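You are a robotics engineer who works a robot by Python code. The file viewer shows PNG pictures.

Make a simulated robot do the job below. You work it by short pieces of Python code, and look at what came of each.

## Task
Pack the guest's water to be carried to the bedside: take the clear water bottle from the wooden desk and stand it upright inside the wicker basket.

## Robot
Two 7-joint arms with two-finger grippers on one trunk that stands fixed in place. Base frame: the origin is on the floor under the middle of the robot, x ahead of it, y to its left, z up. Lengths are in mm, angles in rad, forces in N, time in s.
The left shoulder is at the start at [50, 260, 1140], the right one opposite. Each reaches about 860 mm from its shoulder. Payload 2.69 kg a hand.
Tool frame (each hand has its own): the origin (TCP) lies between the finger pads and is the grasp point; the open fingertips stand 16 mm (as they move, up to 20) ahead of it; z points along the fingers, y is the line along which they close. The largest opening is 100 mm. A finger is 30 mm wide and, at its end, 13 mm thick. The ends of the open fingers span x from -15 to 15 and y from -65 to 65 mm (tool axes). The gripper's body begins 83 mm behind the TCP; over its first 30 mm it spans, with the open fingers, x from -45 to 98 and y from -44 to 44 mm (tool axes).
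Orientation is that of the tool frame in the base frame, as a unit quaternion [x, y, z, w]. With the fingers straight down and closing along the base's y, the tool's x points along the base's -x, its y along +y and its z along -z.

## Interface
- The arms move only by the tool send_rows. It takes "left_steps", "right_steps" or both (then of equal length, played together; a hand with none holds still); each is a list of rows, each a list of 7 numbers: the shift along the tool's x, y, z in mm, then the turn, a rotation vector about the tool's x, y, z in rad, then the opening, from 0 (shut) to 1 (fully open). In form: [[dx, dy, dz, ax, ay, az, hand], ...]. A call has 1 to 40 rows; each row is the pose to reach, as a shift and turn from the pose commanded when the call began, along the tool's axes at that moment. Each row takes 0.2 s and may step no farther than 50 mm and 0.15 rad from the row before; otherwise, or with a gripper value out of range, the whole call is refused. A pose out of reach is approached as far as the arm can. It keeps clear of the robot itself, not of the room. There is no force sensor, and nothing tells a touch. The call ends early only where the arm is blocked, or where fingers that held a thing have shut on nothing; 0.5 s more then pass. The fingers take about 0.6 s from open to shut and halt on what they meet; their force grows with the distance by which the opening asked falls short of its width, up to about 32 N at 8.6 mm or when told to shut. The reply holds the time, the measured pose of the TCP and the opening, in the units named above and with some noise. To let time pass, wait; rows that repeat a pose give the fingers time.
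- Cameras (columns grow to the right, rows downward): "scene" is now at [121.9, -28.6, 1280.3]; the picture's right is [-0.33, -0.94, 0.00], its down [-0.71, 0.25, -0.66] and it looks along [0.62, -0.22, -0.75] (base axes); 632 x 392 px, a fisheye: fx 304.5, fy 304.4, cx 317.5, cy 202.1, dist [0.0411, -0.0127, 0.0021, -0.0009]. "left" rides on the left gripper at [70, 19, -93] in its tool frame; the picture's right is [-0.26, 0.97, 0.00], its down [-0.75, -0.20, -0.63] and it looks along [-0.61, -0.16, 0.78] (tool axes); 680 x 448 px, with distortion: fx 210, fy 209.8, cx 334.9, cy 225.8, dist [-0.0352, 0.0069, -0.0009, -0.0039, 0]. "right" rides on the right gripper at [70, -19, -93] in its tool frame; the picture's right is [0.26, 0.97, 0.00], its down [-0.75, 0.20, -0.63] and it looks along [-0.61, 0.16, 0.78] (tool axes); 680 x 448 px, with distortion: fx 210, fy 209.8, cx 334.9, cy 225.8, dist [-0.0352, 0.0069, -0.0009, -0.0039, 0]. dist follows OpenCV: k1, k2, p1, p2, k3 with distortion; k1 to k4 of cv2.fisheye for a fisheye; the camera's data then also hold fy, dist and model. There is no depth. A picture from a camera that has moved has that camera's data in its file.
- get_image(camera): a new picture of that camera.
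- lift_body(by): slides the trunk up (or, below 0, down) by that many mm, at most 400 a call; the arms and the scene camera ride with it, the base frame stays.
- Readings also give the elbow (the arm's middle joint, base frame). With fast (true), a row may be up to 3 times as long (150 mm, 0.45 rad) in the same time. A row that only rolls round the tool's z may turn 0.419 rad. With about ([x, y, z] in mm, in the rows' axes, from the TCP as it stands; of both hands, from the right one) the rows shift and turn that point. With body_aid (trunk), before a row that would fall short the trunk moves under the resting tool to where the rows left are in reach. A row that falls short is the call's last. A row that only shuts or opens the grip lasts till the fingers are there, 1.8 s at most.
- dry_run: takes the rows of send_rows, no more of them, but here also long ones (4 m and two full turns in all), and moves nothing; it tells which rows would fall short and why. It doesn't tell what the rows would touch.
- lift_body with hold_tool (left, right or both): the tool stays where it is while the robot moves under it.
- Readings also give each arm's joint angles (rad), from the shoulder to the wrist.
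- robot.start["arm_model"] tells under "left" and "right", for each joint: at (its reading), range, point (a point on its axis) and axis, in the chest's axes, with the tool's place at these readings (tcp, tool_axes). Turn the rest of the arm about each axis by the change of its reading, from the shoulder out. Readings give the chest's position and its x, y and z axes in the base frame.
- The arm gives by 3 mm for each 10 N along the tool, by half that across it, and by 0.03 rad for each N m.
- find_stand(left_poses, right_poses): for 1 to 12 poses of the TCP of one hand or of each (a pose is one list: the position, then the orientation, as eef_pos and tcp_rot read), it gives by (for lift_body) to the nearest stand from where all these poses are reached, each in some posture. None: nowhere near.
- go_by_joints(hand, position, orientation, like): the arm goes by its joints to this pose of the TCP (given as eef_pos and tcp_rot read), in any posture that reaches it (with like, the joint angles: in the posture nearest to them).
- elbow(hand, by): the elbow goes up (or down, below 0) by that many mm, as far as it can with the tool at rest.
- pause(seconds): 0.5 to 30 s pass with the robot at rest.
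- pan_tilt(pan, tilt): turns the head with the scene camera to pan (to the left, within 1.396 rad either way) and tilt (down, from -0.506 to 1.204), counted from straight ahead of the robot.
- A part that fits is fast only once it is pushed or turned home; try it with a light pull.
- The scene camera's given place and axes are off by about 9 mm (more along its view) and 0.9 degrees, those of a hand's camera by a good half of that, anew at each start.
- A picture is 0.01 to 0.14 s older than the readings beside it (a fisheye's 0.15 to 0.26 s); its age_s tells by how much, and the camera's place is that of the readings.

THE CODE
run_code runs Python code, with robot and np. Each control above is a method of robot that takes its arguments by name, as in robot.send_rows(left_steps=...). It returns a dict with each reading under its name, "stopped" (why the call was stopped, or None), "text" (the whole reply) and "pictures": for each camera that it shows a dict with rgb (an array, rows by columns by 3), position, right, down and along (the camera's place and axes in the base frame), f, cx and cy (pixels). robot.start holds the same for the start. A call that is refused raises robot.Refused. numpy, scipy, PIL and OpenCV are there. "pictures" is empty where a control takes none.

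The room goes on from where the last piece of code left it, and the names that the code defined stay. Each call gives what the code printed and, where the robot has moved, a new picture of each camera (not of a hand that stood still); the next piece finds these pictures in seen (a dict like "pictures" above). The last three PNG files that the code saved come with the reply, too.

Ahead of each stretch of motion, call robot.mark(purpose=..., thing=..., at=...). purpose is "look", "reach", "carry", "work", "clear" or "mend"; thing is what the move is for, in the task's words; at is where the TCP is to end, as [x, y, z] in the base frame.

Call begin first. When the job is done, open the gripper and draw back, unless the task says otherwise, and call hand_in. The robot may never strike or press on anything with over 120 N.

Request:
begin()

```text
The code runs in /workdir/runs/start0.
clock: 0.0
left_eef_pos: [441.3, -51.3, 1100.5]
left_tcp_rot: [0.0, 1.0, -0.001, 0.0]
left_width: 99.9
left_joint angles: [1.861, 0.04, -1.431, 1.381, -1.309, 1.768, -1.756]
left_elbow: [368.5, 253.9, 1238.5]
right_eef_pos: [320.5, -420.0, 1019.8]
right_tcp_rot: [0.001, 1.0, 0.0, 0.001]
right_width: 100.0
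right_joint angles: [0.255, 1.984, -0.18, 2.222, 1.948, -1.405, 0.529]
right_elbow: [35.2, -564.2, 1271.8]
trunk travel left (down, up): [-198.0, 125.0]
chest position: [0.5, 0.6, 1139.8]
chest axes: [[1.0, 0.0, 0.0], [0.0, 1.0, 0.0], [0.0, 0.0, 1.0]]
head pan, tilt: [-0.337, 0.848]
at 0 s; pictures: scene, right, left
```

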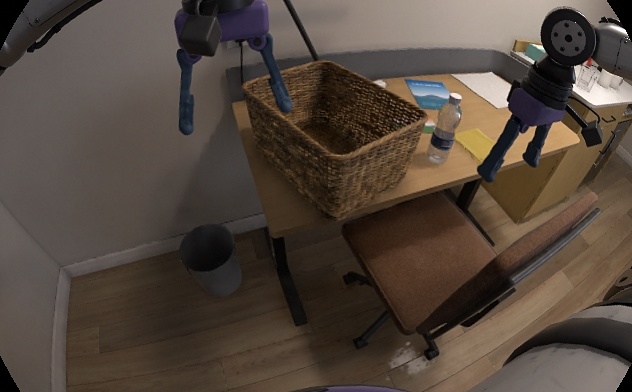

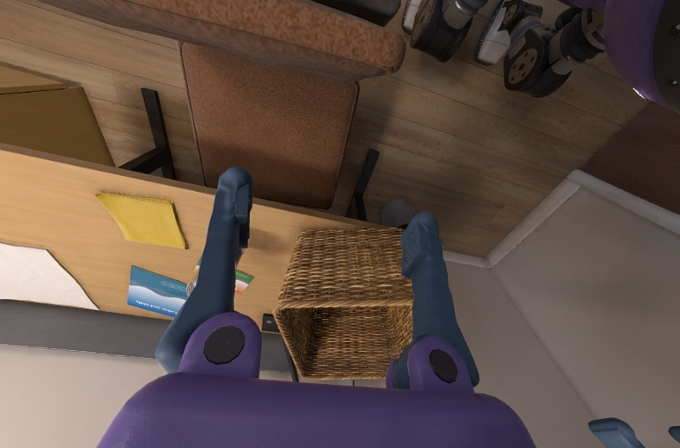

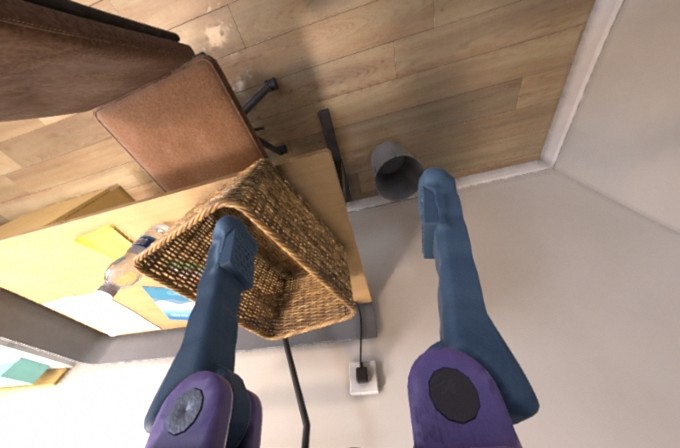

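```python
import numpy as np, cv2
from PIL import Image
st=robot.start
print(st.keys())
for k,p in st['pictures'].items():
    print(k,{a:(b if a!='rgb' else b.shape) for a,b in p.items()})
print(st['arm_model'])
P0=st['pictures']
def up(p,name,box=None,s=3):
    im=Image.fromarray(p['rgb'].astype(np.uint8))
    if box: im=im.crop(box)
    im=im.resize((int(im.width*s),int(im.height*s)),Image.LANCZOS); im.save(name)
up(P0['scene'],'s.png',(220,20,540,240),4)
up(P0['left'],'l.png',(60,130,400,360),4)
up(P0['right'],'r.png',(100,170,440,400),4)
```

```text
dict_keys(['stopped', 'text', 'clock', 'left_eef_pos', 'left_tcp_rot', 'left_width', 'left_joint angles', 'left_elbow', 'right_eef_pos', 'right_tcp_rot', 'right_width', 'right_joint angles', 'right_elbow', 'trunk travel left (down, up)', 'chest position', 'chest axes', 'head pan, tilt', 'pictures', 'arm_model'])
scene {'position': array([ 121.9,  -28.6, 1280.3]), 'right': array([-0.3302, -0.9439,  0.    ]), 'down': array([-0.7078,  0.2477, -0.6615]), 'along': array([ 0.6244, -0.2185, -0.7499]), 'f': 304.5, 'cx': 317.5, 'cy': 202.1, 'fy': 304.4, 'dist': array([ 0.0411, -0.0127,  0.0021, -0.0009]), 'model': 'fisheye', 'age_s': 0.172, 'rgb': (392, 632, 3)}
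right {'position': array([ 250.1, -438.2, 1113.3]), 'right': array([-2.564e-01,  9.665e-01, -7.000e-04]), 'down': array([0.7511, 0.1998, 0.6292]), 'along': array([ 0.6083,  0.1608, -0.7773]), 'f': 210.0, 'cx': 334.9, 'cy': 225.8, 'fy': 209.8, 'dist': array([-0.0352,  0.0069, -0.0009, -0.0039,  0.    ]), 'model': 'radial', 'age_s': 0.044, 'rgb': (448, 680, 3)}
left {'position': array([ 373.2,  -29.9, 1193.5]), 'right': array([ 0.2583,  0.9661, -0.0013]), 'down': array([ 0.7509, -0.1999,  0.6295]), 'along': array([ 0.6078, -0.1636, -0.777 ]), 'f': 210.0, 'cx': 334.9, 'cy': 225.8, 'fy': 209.8, 'dist': array([-0.0352,  0.0069, -0.0009, -0.0039,  0.    ]), 'model': 'radial', 'age_s': 0.044, 'rgb': (448, 680, 3)}
{'left': {'at': [1.86122, 0.04067, -1.43117, 1.38125, -1.309, 1.76767, -1.7551], 'range': [[-1.15192, 2.96706], [-0.40143, 2.56563], [-2.56563, 2.56563], [0.03491, 2.51327], [-2.86234, 2.86234], [-2.00713, 2.00713], [-3.00197, 3.00197]], 'point': [[50.0, 191.4, 0.0], [50.0, 260.0, 0.0], [144.8, 264.0, 28.3], [365.9, 253.6, 97.3], [403.0, 159.4, 122.5], [442.0, -50.4, 165.2], [442.0, -50.4, 110.2]], 'axis': [[0.0, -1.0, 0.0], [-0.2864, 0.0, 0.9581], [-0.9573, -0.0406, -0.2862], [0.289, -0.139, -0.9472], [-0.1791, 0.9641, -0.1962], [0.9832, 0.1827, 0.0], [-0.0001, 0.0006, 1.0]], 'slides': [False, False, False, False, False, False, False], 'tcp': [442.0, -50.5, -39.8], 'tool_axes': [[-1.0, 0.0007, -0.0001], [0.0007, 1.0, -0.0006], [0.0001, -0.0006, -1.0]]}, 'right': {'at': [0.25395, 1.98374, -0.17925, 2.22111, 1.94709, -1.40516, 0.52936], 'range': [[-1.15192, 2.96706], [-0.40143, 2.56563], [-2.56563, 2.56563], [0.03491, 2.51327], [-2.86234, 2.86234], [-2.00713, 2.00713], [-3.00197, 3.00197]], 'point': [[50.0, -191.4, 0.0], [50.0, -260.0, 0.0], [40.0, -350.7, 38.5], [36.6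, -563.7, 130.0], [134.2, -528.2, 120.4], [319.6, -419.9, 84.7], [319.6, -419.9, 29.7]], 'axis': [[0.0, -1.0, 0.0], [-0.9679, 0.0, -0.2513], [-0.1008, -0.9159, 0.3884], [-0.0538, 0.3949, 0.9172], [0.8517, 0.4976, -0.1642], [0.5045, -0.8634, 0.0007], [0.0009, -0.0003, -1.0]], 'slides': [False, False, False, False, False, False, False], 'tcp': [319.8, -420.0, -120.3], 'tool_axes': [[-1.0, 0.0006, -0.0009], [0.0006, 1.0, -0.0003], [0.0009, -0.0003, -1.0]]}}
at 0 s; pictures: s.png, l.png, r.png
```

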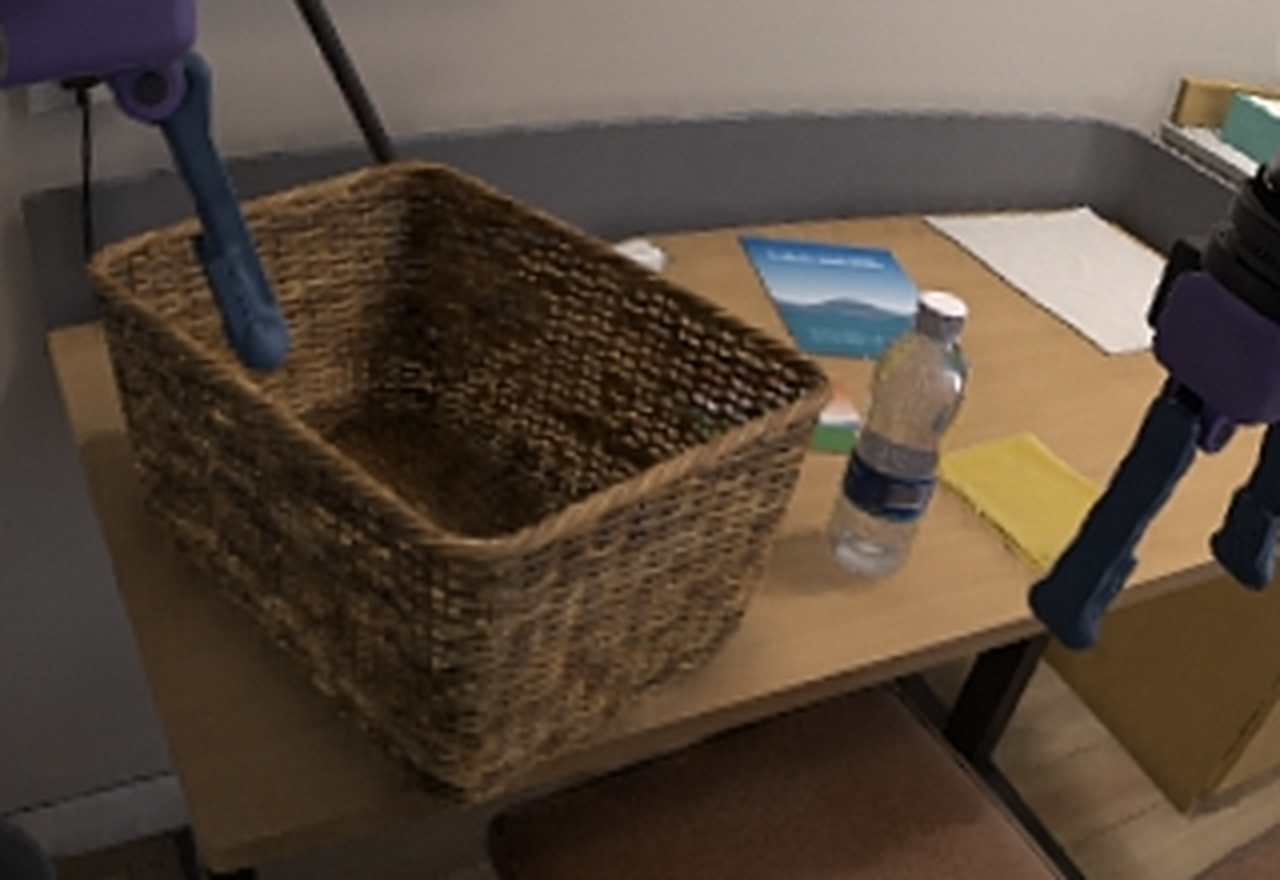

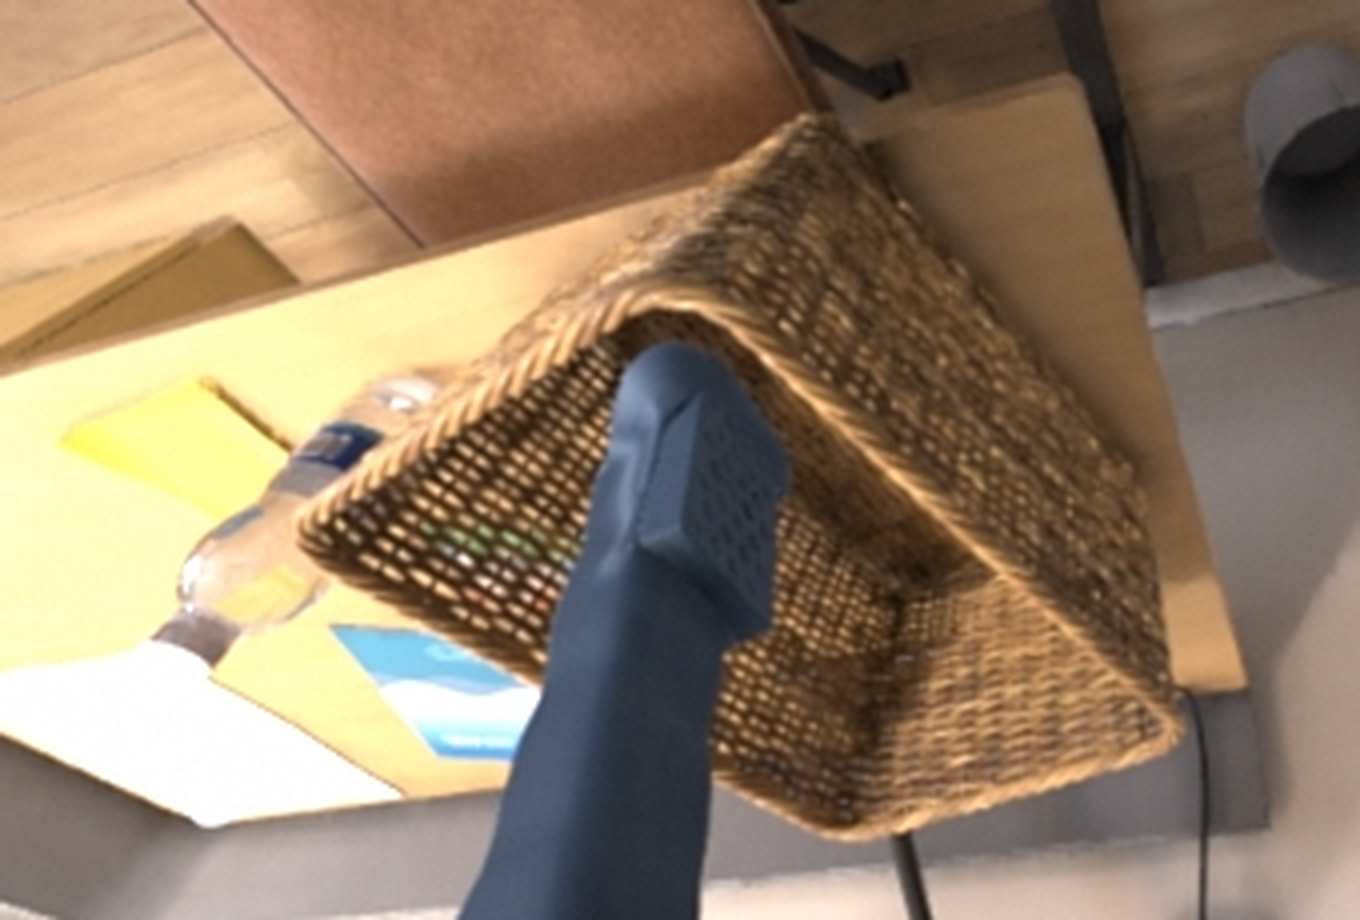

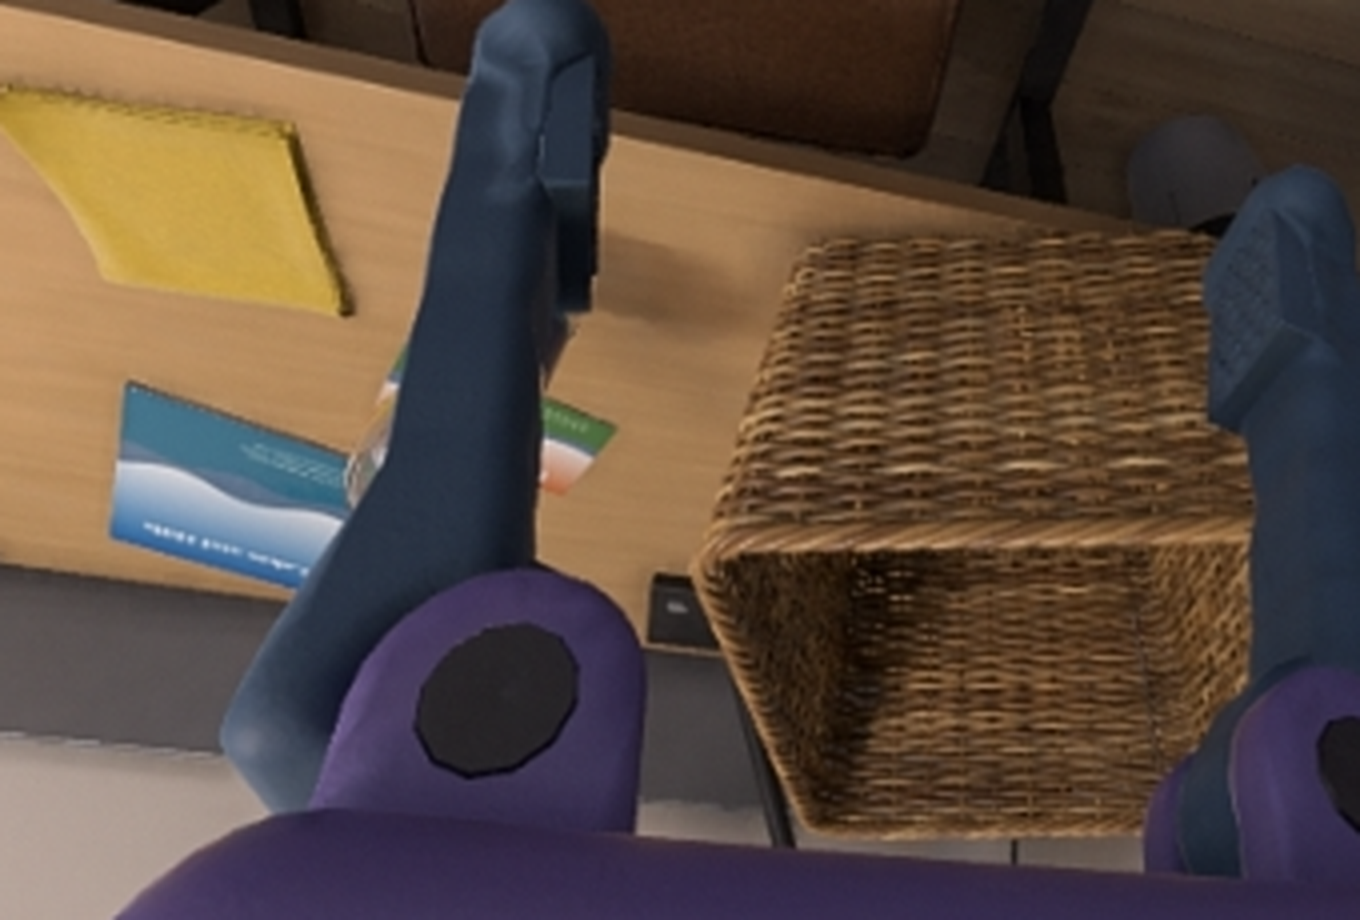

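```python
from scipy.spatial.transform import Rotation as Rot
def ray(p,u,v):
    K=np.array([[p['f'],0,p['cx']],[0,p['fy'],p['cy']],[0,0,1.]])
    pt=np.array([[[u,v]]],float)
    if p['model']=='fisheye': n=cv2.fisheye.undistortPoints(pt,K,np.array(p['dist'],float))[0,0]
    else: n=cv2.undistortPointsIter(pt,K,np.array(p['dist'],float),None,None,(3,100,1e-9))[0,0]
    d=n[0]*p['right']+n[1]*p['down']+p['along']
    return np.array(p['position'],float),d/np.linalg.norm(d)
def proj(p,X):
    X=np.atleast_2d(np.array(X,float))-p['position']
    c=np.stack([X@p['right'],X@p['down'],X@p['along']],1)
    K=np.array([[p['f'],0,p['cx']],[0,p['fy'],p['cy']],[0,0,1.]])
    if p['model']=='fisheye': o=cv2.fisheye.projectPoints(c[None],np.zeros(3),np.zeros(3),K,np.array(p['dist'],float))[0]
    else: o=cv2.projectPoints(c,np.zeros(3),np.zeros(3),K,np.array(p['dist'],float))[0]
    return o.reshape(-1,2)
def tri(rs):
    A=np.zeros((3,3));b=np.zeros(3)
    for o,d in rs:
        M=np.eye(3)-np.outer(d,d);A+=M;b+=M@o
    X=np.linalg.solve(A,b)
    return X.round(1),[round(float(np.linalg.norm(np.cross(X-o,d))),1) for o,d in rs]
def onz(r,z):
    o,d=r;return (o+d*(z-o[2])/d[2]).round(1)
S=lambda a,b:ray(P0['scene'],220+a/4-.5,20+b/4-.5)
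L=lambda a,b:ray(P0['left'],60+a/4-.5,130+b/4-.5)
R=lambda a,b:ray(P0['right'],100+a/4-.5,170+b/4-.5)
print('A',tri([S(465,548),L(665,295)]))
print('B',tri([S(822,383),L(303,530),R(702,560)]))
print('C',tri([S(425,165),L(850,835),R(810,830)]))
print('D',tri([S(95,268),L(1180,730)]))
print('A bottom',tri([S(470,800),L(815,115),R(1205,232)]))
print('cap',tri([S(942,302),L(180,660)]))
print('cloth1',tri([S(1030,435),R(105,278)]))
print('cloth2',tri([S(1040,565),R(292,125),L(207,380)]))
print('cloth3',tri([S(935,468),R(347,315)]))
print('book',tri([S(890,250),R(110,538),L(435,757)]))
print('desk corner',tri([S(205,850),L(1080,85)]))
print('desk corner far',tri([S(50,332),L(1245,688)]))
print('bottle base',tri([S(868,548),L(405,395)]))
```

```text
A (array([ 469.9, -187.2,  971.9]), [10.2, 10.2])
B (array([ 561.2, -443.3,  944.7]), [13.8, 9.0, 6.7])
C (array([ 920.1, -347.4,  936.4]), [14.5, 10.8, 4.1])
D (array([ 662.4,  -73.1, 1026.8]), [8.8, 8.8])
A bottom (array([ 500.3, -216.2,  750.2]), [9.0, 7.7, 2.1])
cap (array([ 587.8, -527. ,  975.1]), [5.6, 5.6])
cloth1 (array([ 771.8, -897.4,  689.6]), [4.3, 4.3])
cloth2 (array([ 552.5, -691.7,  758.6]), [11.5, 5.1, 8.0])
cloth3 (array([ 708.3, -705.3,  733.7]), [6.1, 6.1])
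book (array([1019.8, -918.4,  757.6]), [22.4, 10.4, 13.4])
desk corner (array([517.4, -70.3, 751.2]), [10.9, 10.9])
desk corner far (array([840.8, -55.8, 904.8]), [13.9, 13.9])
bottle base (array([ 570.4, -512.9,  805.7]), [6.7, 6.7])
at 0 s; pictures: none, as the robot has not moved
```

```python
robot.mark(purpose="look",thing="wicker basket and the space above it",at=[320.5,-420,1019.8])
r=robot.pan_tilt(pan=-0.55,tilt=0.45)
print(r['text'])
P1=robot.get_image(camera='scene')['pictures']['scene']
print({a:b for a,b in P1.items() if a!='rgb'})
up(P1,'s.png',None,2.5)
```

```text
clock: 1.3
left_eef_pos: [441.3, -51.3, 1100.5]
left_tcp_rot: [0.0, 1.0, -0.001, 0.0]
left_width: 99.9
left_joint angles: [1.861, 0.04, -1.431, 1.381, -1.309, 1.768, -1.756]
left_elbow: [368.5, 253.9, 1238.5]
right_eef_pos: [320.4, -420.0, 1019.8]
right_tcp_rot: [0.001, 1.0, 0.0, 0.001]
right_width: 100.0
right_joint angles: [0.255, 1.984, -0.18, 2.222, 1.948, -1.405, 0.529]
right_elbow: [35.2, -564.2, 1271.8]
trunk travel left (down, up): [-198.0, 125.0]
chest position: [0.5, 0.6, 1139.8]
chest axes: [[1.0, 0.0, 0.0], [0.0, 1.0, 0.0], [0.0, 0.0, 1.0]]
head pan, tilt: [-0.55, 0.45]
{'position': array([ 128.2,  -54. , 1318.7]), 'right': array([-0.5221, -0.8529,  0.    ]), 'down': array([-0.3712,  0.2272, -0.9003]), 'along': array([ 0.7679, -0.47  , -0.4352]), 'f': 304.5, 'cx': 317.5, 'cy': 202.1, 'fy': 304.4, 'dist': array([ 0.0411, -0.0127,  0.0021, -0.0009]), 'model': 'fisheye', 'age_s': 0.169}
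at 1 s; pictures: scene, s.png
```

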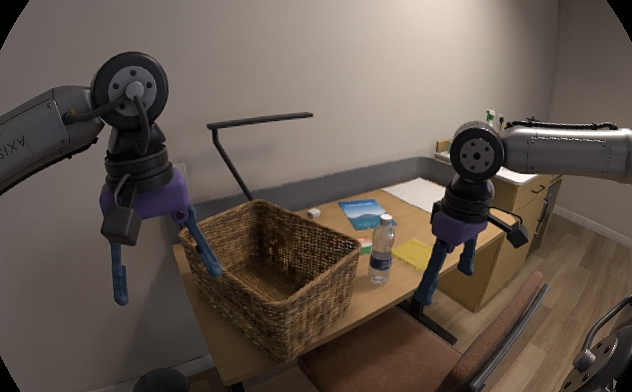

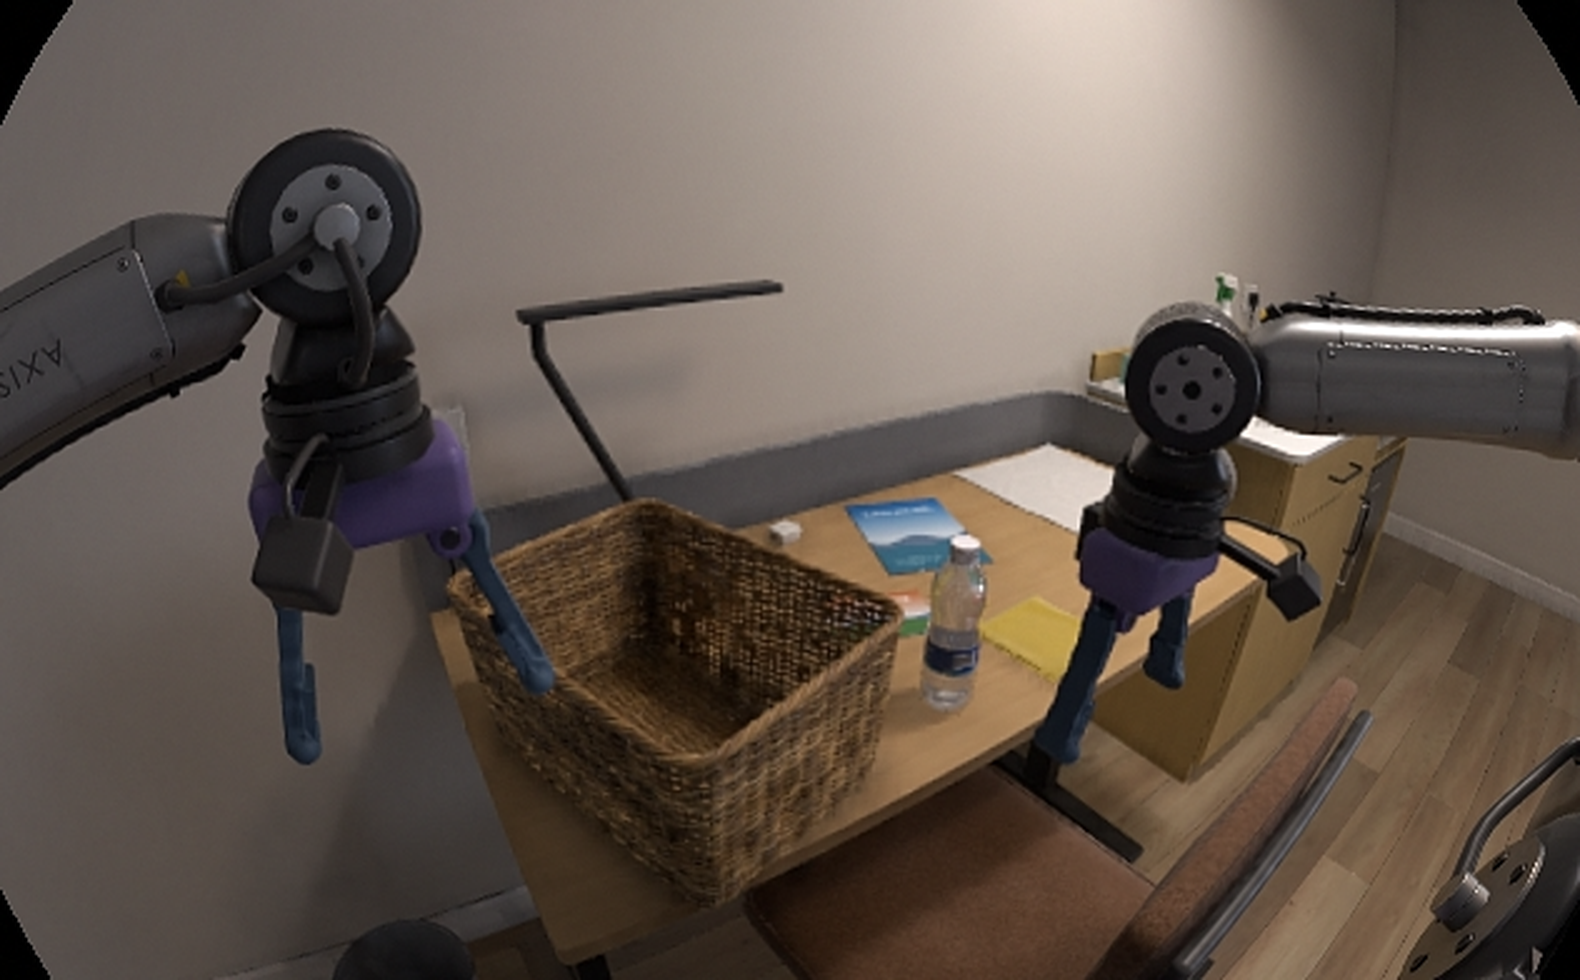

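```python
def avg(cam,n=6):
    ps=[robot.get_image(camera=cam)['pictures'][cam] for i in range(n)]
    p=dict(ps[-1]); p['rgb']=np.mean([q['rgb'].astype(float) for q in ps],0); return p
P1=avg('scene'); PL=avg('left'); PR=avg('right')
def view(p,name,box,s,pts=None,gam=1.0,lines=None):
    a=(255*(p['rgb']/255.)**gam).astype(np.uint8)
    im=Image.fromarray(a).crop(box); im=np.array(im.resize((int(im.width*s),int(im.height*s)),Image.BICUBIC))
    f=lambda uv:(int(round((uv[0]+.5-box[0])*s)),int(round((uv[1]+.5-box[1])*s)))
    if pts is not None:
        for uv in proj(p,pts): cv2.circle(im,f(uv),3,(255,0,0),-1)
    if lines is not None:
        for l in lines:
            uv=proj(p,l)
            for i in range(len(uv)-1): cv2.line(im,f(uv[i]),f(uv[i+1]),(0,255,0),1)
    Image.fromarray(im).save(name)
tips=[[441.3,-51.3+56.5,1084.5],[441.3,-51.3-56.5,1084.5],[320.5,-363.5,1003.8],[320.5,-476.5,1003.8]]
view(P1,'s.png',(100,160,500,392),4,tips,0.75)
view(PL,'l.png',(0,120,400,400),4,None,1.3)
view(PR,'r.png',(0,130,440,400),3.5,None,0.8)
```

```text
at 1 s; pictures: s.png, l.png, r.png
```

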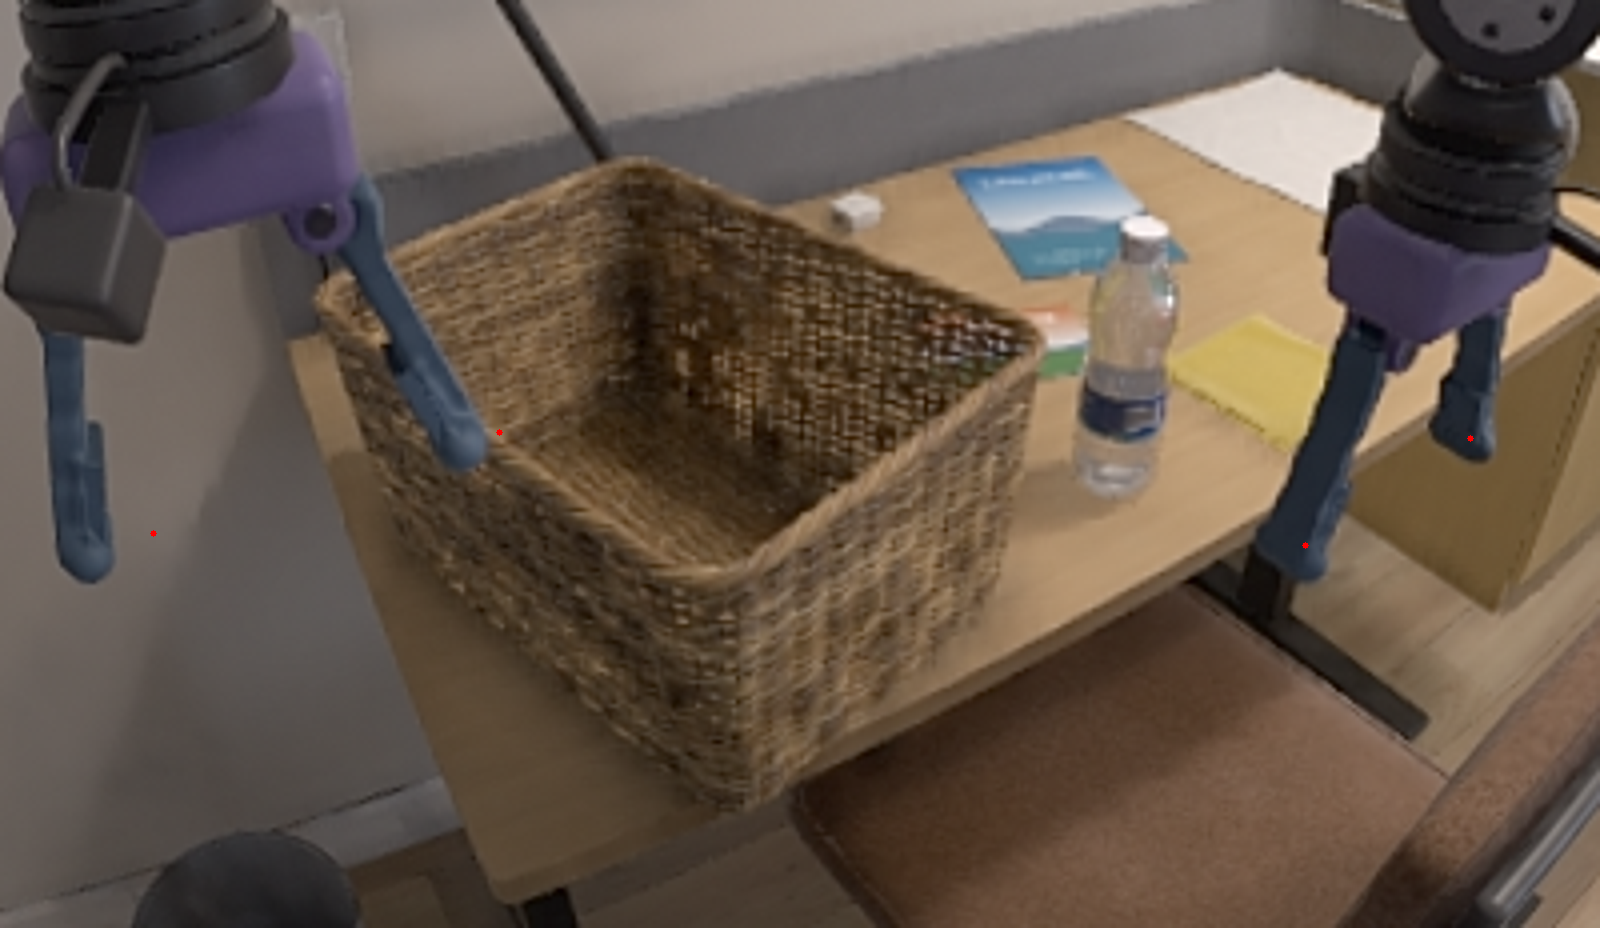

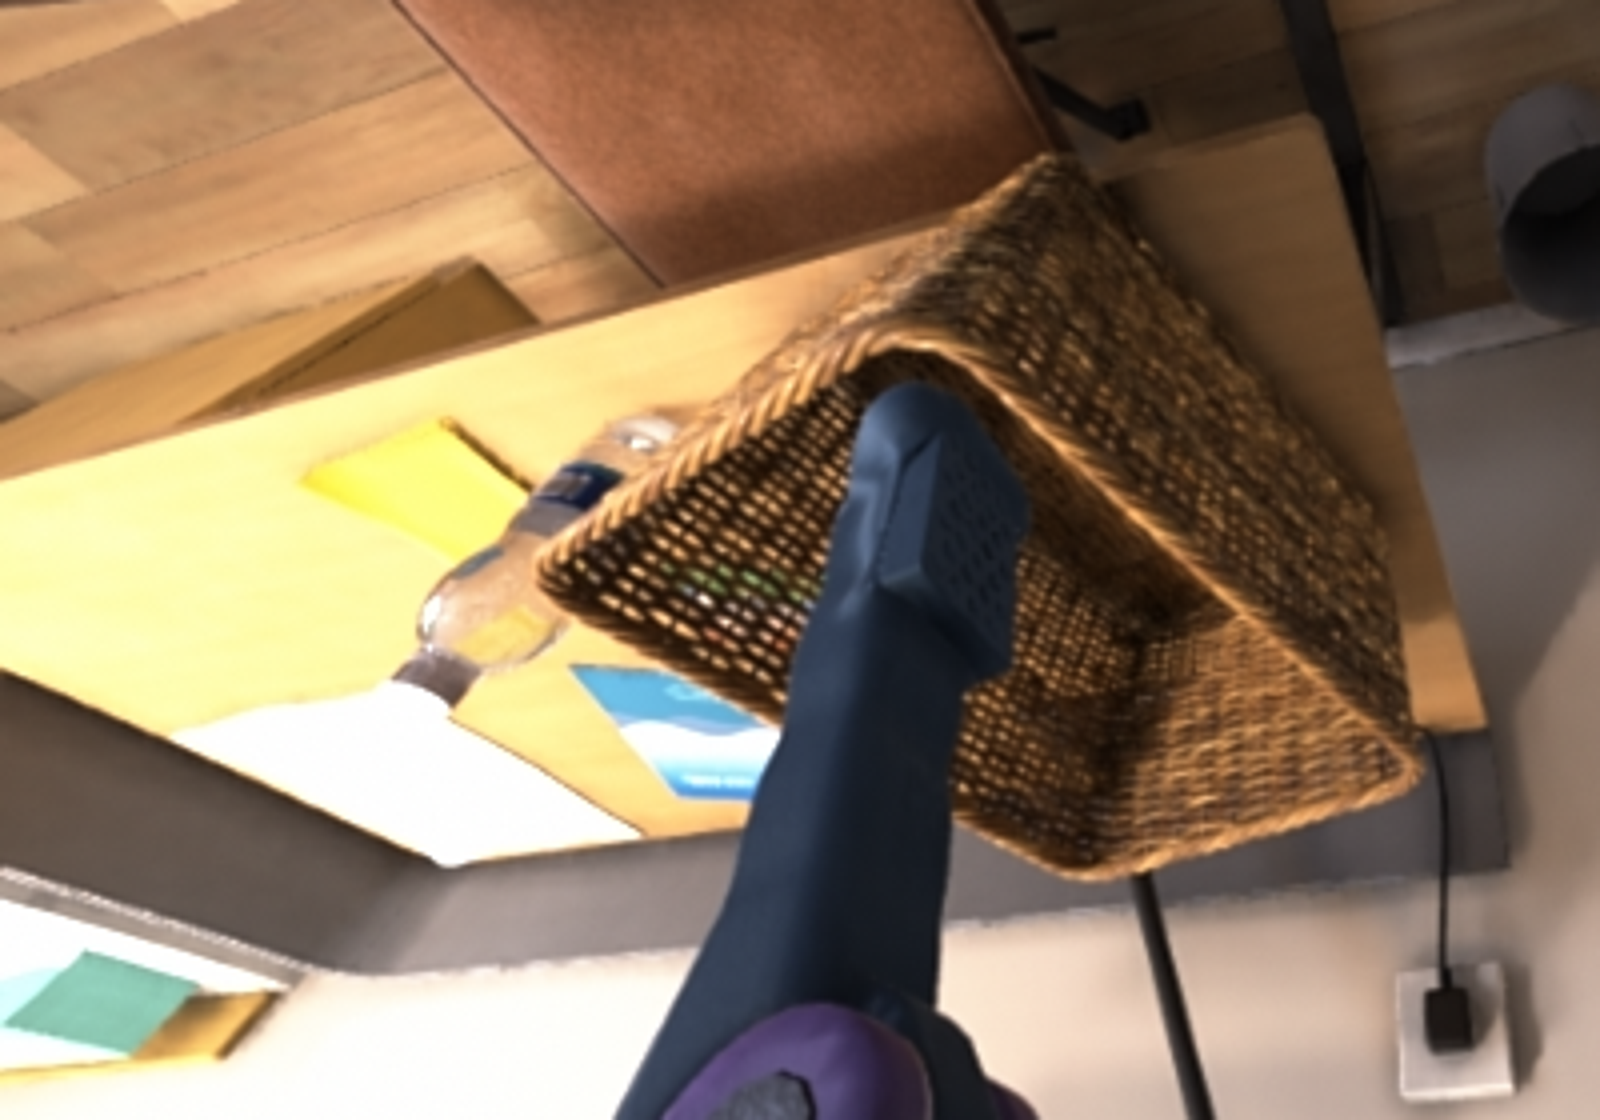

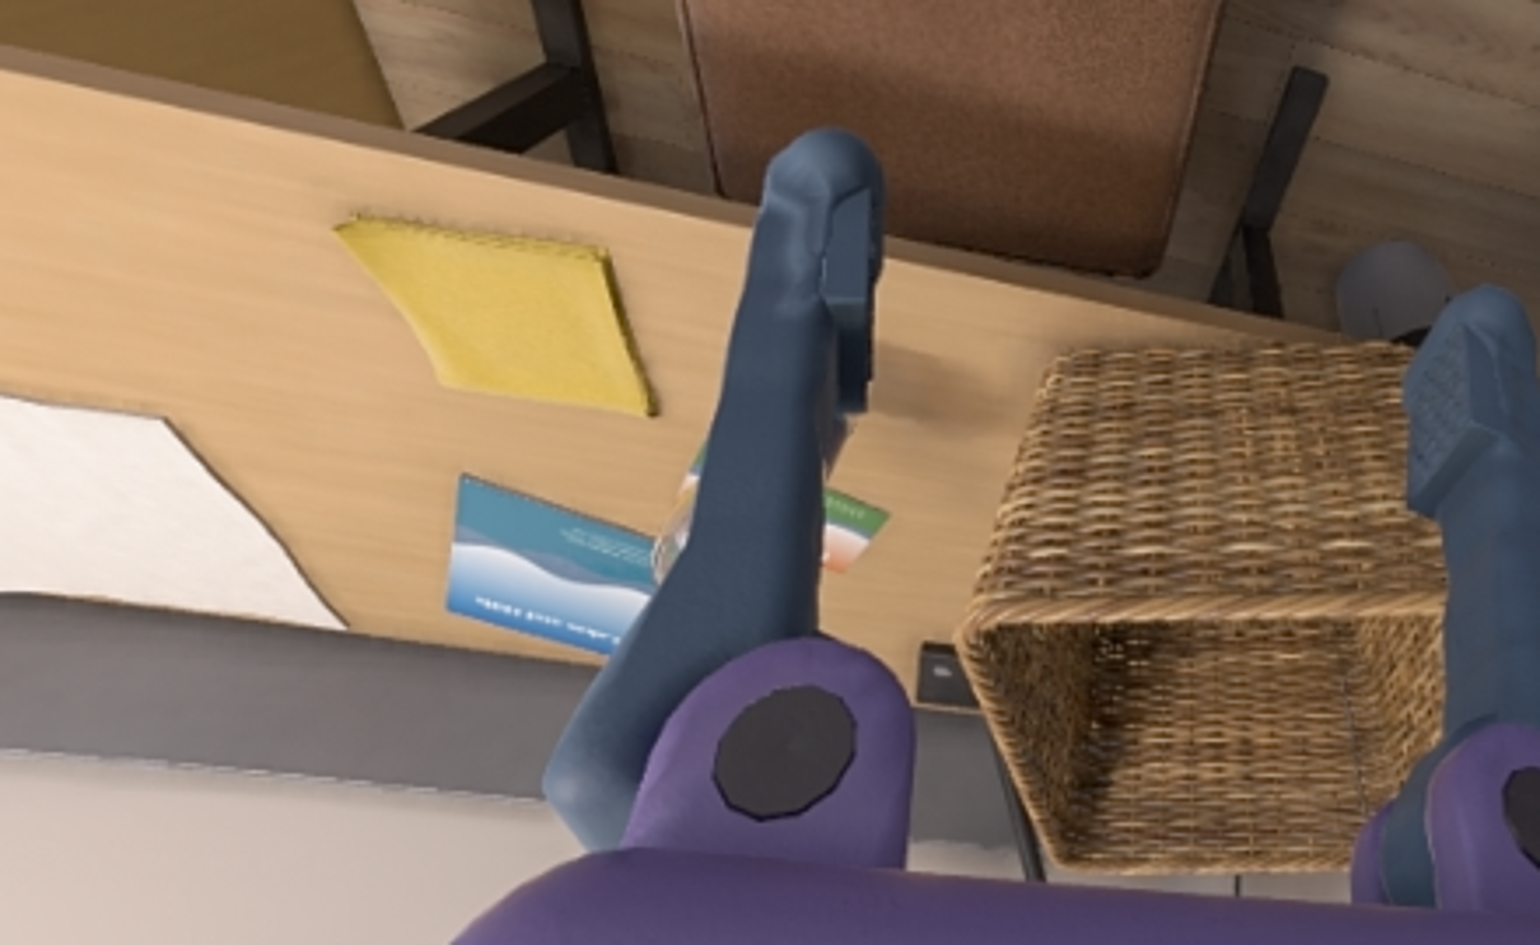

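```python
from scipy.optimize import least_squares
pics={'s0':('scene',P0['scene']),'s1':('scene',P1),'l':('left',PL),'r':('right',PR)}
s0=lambda a,b:('s0',220+a/4-.5,20+b/4-.5)
s0f=lambda a,b:('s0',a,b)
s1=lambda a,b:('s1',100+a/4-.5,160+b/4-.5)
l_=lambda a,b:('l',a/4-.5,120+b/4-.5)
r_=lambda a,b:('r',a/3.5-.5,130+b/3.5-.5)
# name: (obs, zgroup, sigma px)
OB={
'A':([s0(465,548),s1(718,577),l_(905,335)],'rim',2),
'B':([s0(822,383),s1(1040,338),l_(543,570),r_(965,630)],'rim',1.2),
'C':([s0(425,165),s1(635,162),l_(1090,875),r_(1060,865)],'rim',1.5),
'D':([s0(95,268),s1(322,298),l_(1417,770)],'rim',1.2),
'cap':([s0(942,302),s1(1144,228),l_(418,698)],None,1),
'cloth1':([s0(1030,435),s1(1257,316),r_(442,383)],'cl',1),
'cloth2':([s0(1040,565),r_(605,252),l_(445,420)],'cl',1.2),
'cloth3':([s0(935,468),s1(1168,365),r_(652,413)],'cl',1.5),
'cloth4':([r_(335,230),l_(303,480)],'cl',1),
'bookFR':([s0(890,250),s1(1097,156),r_(447,609),l_(678,797)],'desk',.7),
'bookFL':([s0(739,237),s1(952,169)],'desk',.7),
'bookNR':([s1(1187,260),r_(463,475),l_(570,665)],'desk',.7),
'bookNL':([s0(805,355),s1(1025,280)],'desk',1),
'paperFL':([s0(923,217),s1(1124,118),r_(348,628),l_(645,835)],'desk',1),
'paperNL':([s0(1110,353),r_(163,419),l_(448,716)],'desk',1.5),
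'paperFR':([s0(1087,208),s1(1277,70),l_(450,866)],'desk',1.5),
'deskNL':([s0(205,850),s1(500,885),l_(1320,125)],'desk',1.5),
'deskFL':([s0(50,332),s1(289,342),l_(1485,728)],'desk',1),
'footL':([s0f(301.5,324),r_(1310,70),('l',323.5,110)],None,1.2),
'cabinet':([s0(1187,812),s1(1497,612),l_(470,258)],None,1.2),
'tipL1':([s0f(187,132),s1(88,572)],tips[0],1.5),
'tipL2':([s0(263,362),s1(463,462)],tips[1],1.5),
'tipR1':([s0(1060,628),s1(1290,568)],tips[2],1.5),
'tipR2':([s0(1242,572),s1(1462,450)],tips[3],1.5),
}
def corr(p,c):
    q=dict(p);M=np.stack([p['right'],p['down'],p['along']],1)
    U,_,Vt=np.linalg.svd(M);M=U@Vt
    q['position']=p['position']+M@c[:3];M2=M@Rot.from_rotvec(c[3:]).as_matrix()
    q['right'],q['down'],q['along']=M2.T;return q
cams=['scene','left','right']
sig={'scene':np.array([6,6,9,.011,.011,.011]),'left':np.array([3,3,5,.006,.006,.006]),'right':np.array([3,3,5,.006,.006,.006])}
def BA():
    names=list(OB)
    X0=[]
    for n in names:
        o,g,_=OB[n]
        if isinstance(g,list): X0.append(g)
        elif g in('desk','cl'): X0.append(onz(ray(pics[o[0][0]][1],*o[0][1:]),750))
        else: X0.append(tri([ray(pics[a][1],u,v) for a,u,v in o])[0])
    x0=np.r_[np.zeros(18),750,950,np.ravel(X0)]
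    def f(x,verbose=False):
        C={c:x[6*i:6*i+6]*sig[c] for i,c in enumerate(cams)}
        Q={k:corr(p,C[c]) for k,(c,p) in pics.items()}
        res=list(x[:18]);X=x[20:].reshape(-1,3)
        for n,Xn in zip(names,X):
            o,g,s=OB[n];rr=[]
            for a,u,v in o:
                e=proj(Q[a],Xn)[0]-[u,v];res+=list(e/s);rr.append(e.round(1).tolist())
            if isinstance(g,list): res+=list((Xn-g)/2.5)
            elif g=='desk': res.append((Xn[2]-x[18])/2)
            elif g=='cl': res.append((Xn[2]-x[18]-4)/2)
            elif g=='rim': res.append((Xn[2]-x[19])/4)
            if verbose: print(n,Xn.round(1),rr)
        if verbose: print('desk',x[18],'rim',x[19],{c:C[c].round(4) for c in C});return C,Q,dict(zip(names,X))
        return np.array(res)
    s=least_squares(f,x0,loss='soft_l1',x_scale='jac')
    print('cost',s.cost)
    return f(s.x,True)
C,Q,XX=BA()
```

```text
cost 27.978583367105667
A [ 491.9 -211.5  944.1] [[4.1, -0.2], [-0.3, -0.4], [1.7, -0.7]]
B [ 564.7 -448.6  943.6] [[1.4, -0.1], [-0.1, 0.1], [0.2, 2.2], [0.6, -1.0]]
C [ 910.9 -349.7  940.6] [[-0.4, -0.2], [-0.3, 0.2], [-1.0, -0.1], [0.1, 0.6]]
D [ 825.9 -101.8  942.8] [[0.1, -0.6], [0.1, 0.2], [0.3, -0.3]]
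cap [ 618.3 -579.4  951.5] [[0.3, 0.1], [-0.3, 0.3], [-0.0, 0.2]]
cloth1 [ 702.5 -835.5  752.9] [[0.6, -0.2], [0.3, -0.3], [0.4, 0.1]]
cloth2 [ 558.3 -703.5  753.1] [[-0.8, 0.6], [-0.4, 0.7], [-0.3, -0.5]]
cloth3 [ 688.1 -700.4  753.8] [[-1.3, -0.8], [-1.2, 1.4], [-1.2, -1.4]]
cloth4 [ 578.1 -852.4  754.7] [[-0.2, -0.9], [1.3, 0.2]]
bookFR [1040.2 -943.9  749.4] [[-0.1, -0.2], [-0.1, 0.4], [-0.2, 0.0], [0.0, -0.1]]
bookFL [1099.7 -784.2  749.2] [[0.1, -0.5], [-0.1, 0.5]]
bookNR [ 814.5 -859.9  749. ] [[0.3, 0.0], [0.1, 0.2], [0.0, -0.0]]
bookNL [ 869.3 -702.1  749.2] [[-0.3, -0.5], [0.4, 0.4]]
paperFL [ 1110.3 -1054.5   749.1] [[0.1, 0.0], [0.2, -0.1], [0.2, -0.1], [-0.1, 0.3]]
paperNL [  814.7 -1062.5   748.5] [[-0.8, -1.2], [0.2, 1.9], [-11.9, -5.3]]
paperFR [ 1121.  -1360.7   749.2] [[-0.2, -0.3], [0.1, 0.2], [-0.2, -0.0]]
deskNL [523.1 -79.4 749. ] [[0.6, -0.2], [-1.6, -0.1], [-0.5, -0.4]]
deskFL [1119.8  -81.5  749.2] [[-0.2, -0.4], [0.4, 0.2], [0.2, -0.1]]
footL [ 570.3 -138.4  -24.8] [[0.2, 0.2], [0.2, 0.0], [0.1, 0.3]]
cabinet [  614.6 -1482.1    39.2] [[-0.1, 0.4], [-0.1, -0.1], [-0.1, 0.2]]
tipL1 [ 440.8    9.5 1084.4] [[-0.1, -0.2], [1.4, -0.3]]
tipL2 [ 440.8 -108.6 1084.2] [[-0.5, 0.1], [0.1, -0.3]]
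tipR1 [ 320.4 -363.8 1004.1] [[-0.0, 0.5], [-0.2, -0.3]]
tipR2 [ 319.5 -478.  1005.4] [[-0.8, 0.2], [-0.5, 0.4]]
desk 749.2385011206716 rim 942.8302348566123 {'scene': array([ 1.57920e+00, -2.12110e+00,  1.07234e+01,  9.60000e-03,
        2.03000e-02,  5.20000e-03]), 'left': array([ 2.7258e+00,  2.1370e-01,  7.1166e+00, -4.0000e-04,  2.3000e-03,
       -4.0000e-04]), 'right': array([ 5.3440e-01, -1.5788e+00, -1.9151e+00, -2.0000e-04, -1.5000e-03,
       -5.6000e-03])}
at 1 s; pictures: none, as the robot has not moved
```

```python
print('lamp knee',tri([ray(Q['s1'],215,141),ray(Q['l'],306,424)]))
k=tri([ray(Q['s1'],215,141),ray(Q['l'],306,424)])[0]
o,d=ray(Q['s1'],214,126); t=np.linalg.norm(k[:2]-o[:2])/np.linalg.norm(d[:2]); top=o+d*t; print('top',top,'bar end',onz(ray(Q['s1'],312,115),top[2]))
def circ(c,r,z): 
    a=np.linspace(0,2*np.pi,40);return np.c_[c[0]+r*np.cos(a),c[1]+r*np.sin(a),z+0*a]
bc=XX['cap'][:2]
prof=[(15,951),(15,937),(28,895),(25,850),(28,800),(27,752)]
ln=[circ(bc,r,z) for r,z in prof]
view(Q['s1'],'s.png',(345,200,425,295),11,None,0.8,ln)
view(Q['s0'],'r.png',(405,80,485,175),11,None,0.8,ln)
view(Q['l'],'l.png',(85,210,185,310),10,None,1.3,ln)
```

```text
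lamp knee (array([1028.5, -270.8, 1107.9]), [1.9, 1.9])
top [1028.45579221 -270.98777267 1155.10870302] bar end [1010.1 -599.6 1155.1]
at 1 s; pictures: s.png, r.png, l.png
```

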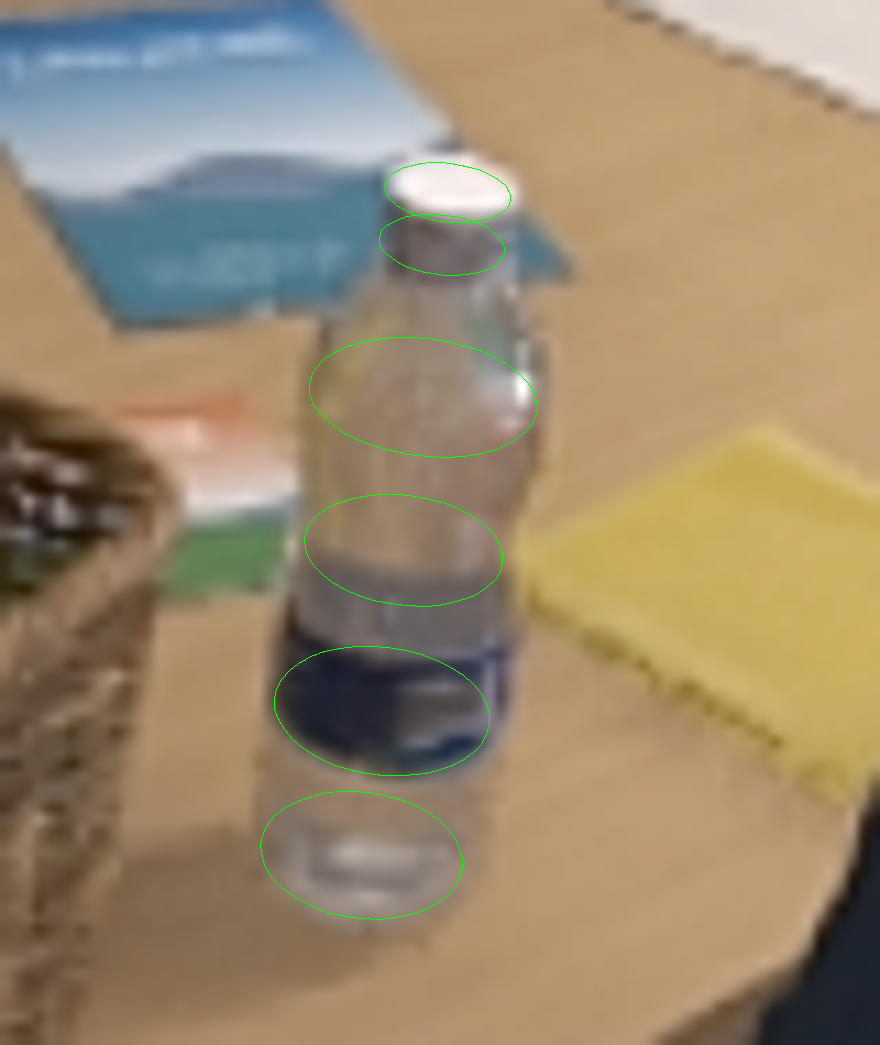

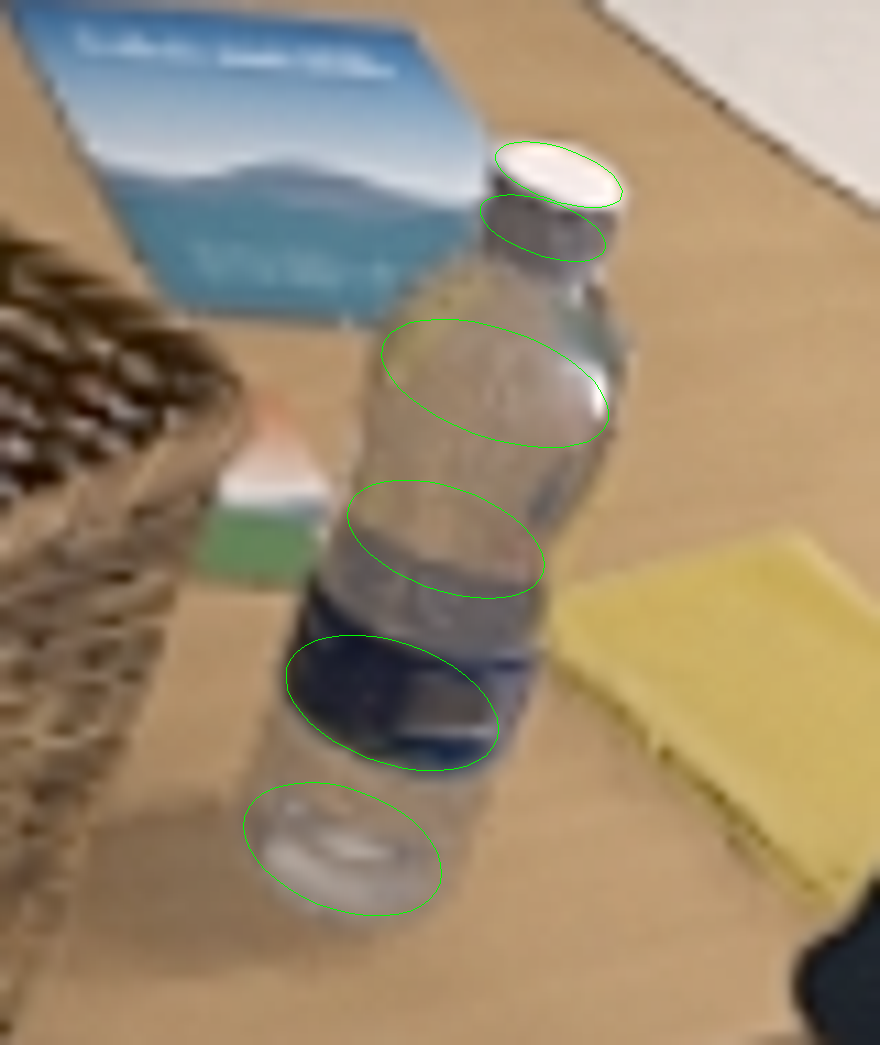

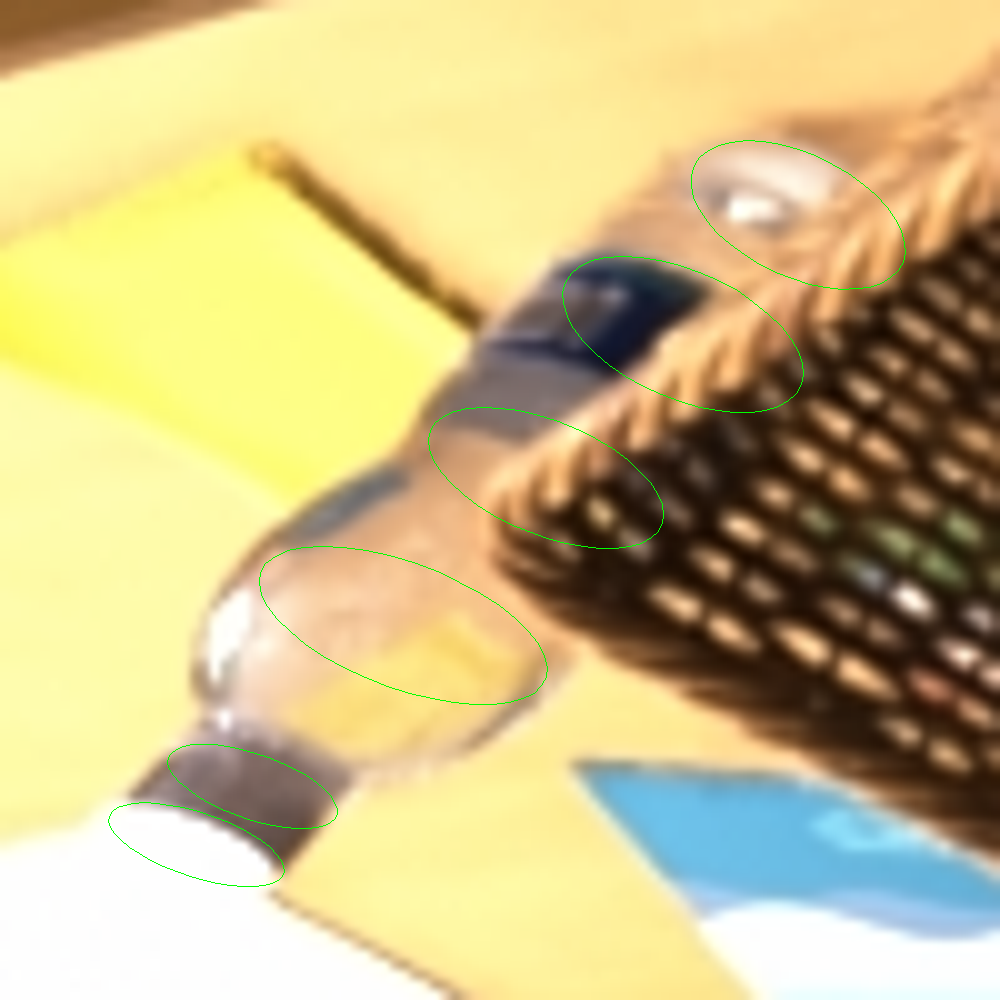

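```python
from scipy.spatial.transform import Slerp
from scipy.interpolate import PchipInterpolator, CubicSpline
Rdown=Rot.from_quat([0,1,0,0])
def ori(yaw,tilt): return Rot.from_euler('z',yaw,degrees=True)*Rot.from_euler('y',-tilt,degrees=True)*Rdown
def state():
    r=robot.get_image(camera='right')
    return r
r=state(); print(r.keys())
cur_p=np.array([320.0,-420.0,1019.8]);cur_R=Rdown
def rows_of(ps,Rs,gs):
    return [list(map(float,np.r_[cur_R.inv().apply(p-cur_p),(cur_R.inv()*R_).as_rotvec(),g])) for p,R_,g in zip(ps,Rs,gs)]
Rg=ori(-15,20);Rp=ori(10,20)
print(Rg.as_matrix().round(2))
G=np.array([618,-580,895.]);pre=G-Rg.apply([0,0,105])
Pl=np.array([688,-281,903.])
ps=[pre,G,G+[0,0,245],Pl+[0,0,240],Pl,Pl-Rp.apply([0,0,160])]
Rs=[Rg,Rg,Rg,Rp,Rp,Rp]
print(pre)
print(robot.dry_run(right_steps=rows_of(ps,Rs,[1]*6))['text'])
```

```text
dict_keys(['stopped', 'text', 'taken', 'pictures'])
[[-0.91  0.26  0.33]
 [ 0.24  0.97 -0.09]
 [-0.34  0.   -0.94]]
[ 583.3115606  -570.70526068  993.66772518]
every row is in reach
at 1 s; pictures: scene
```

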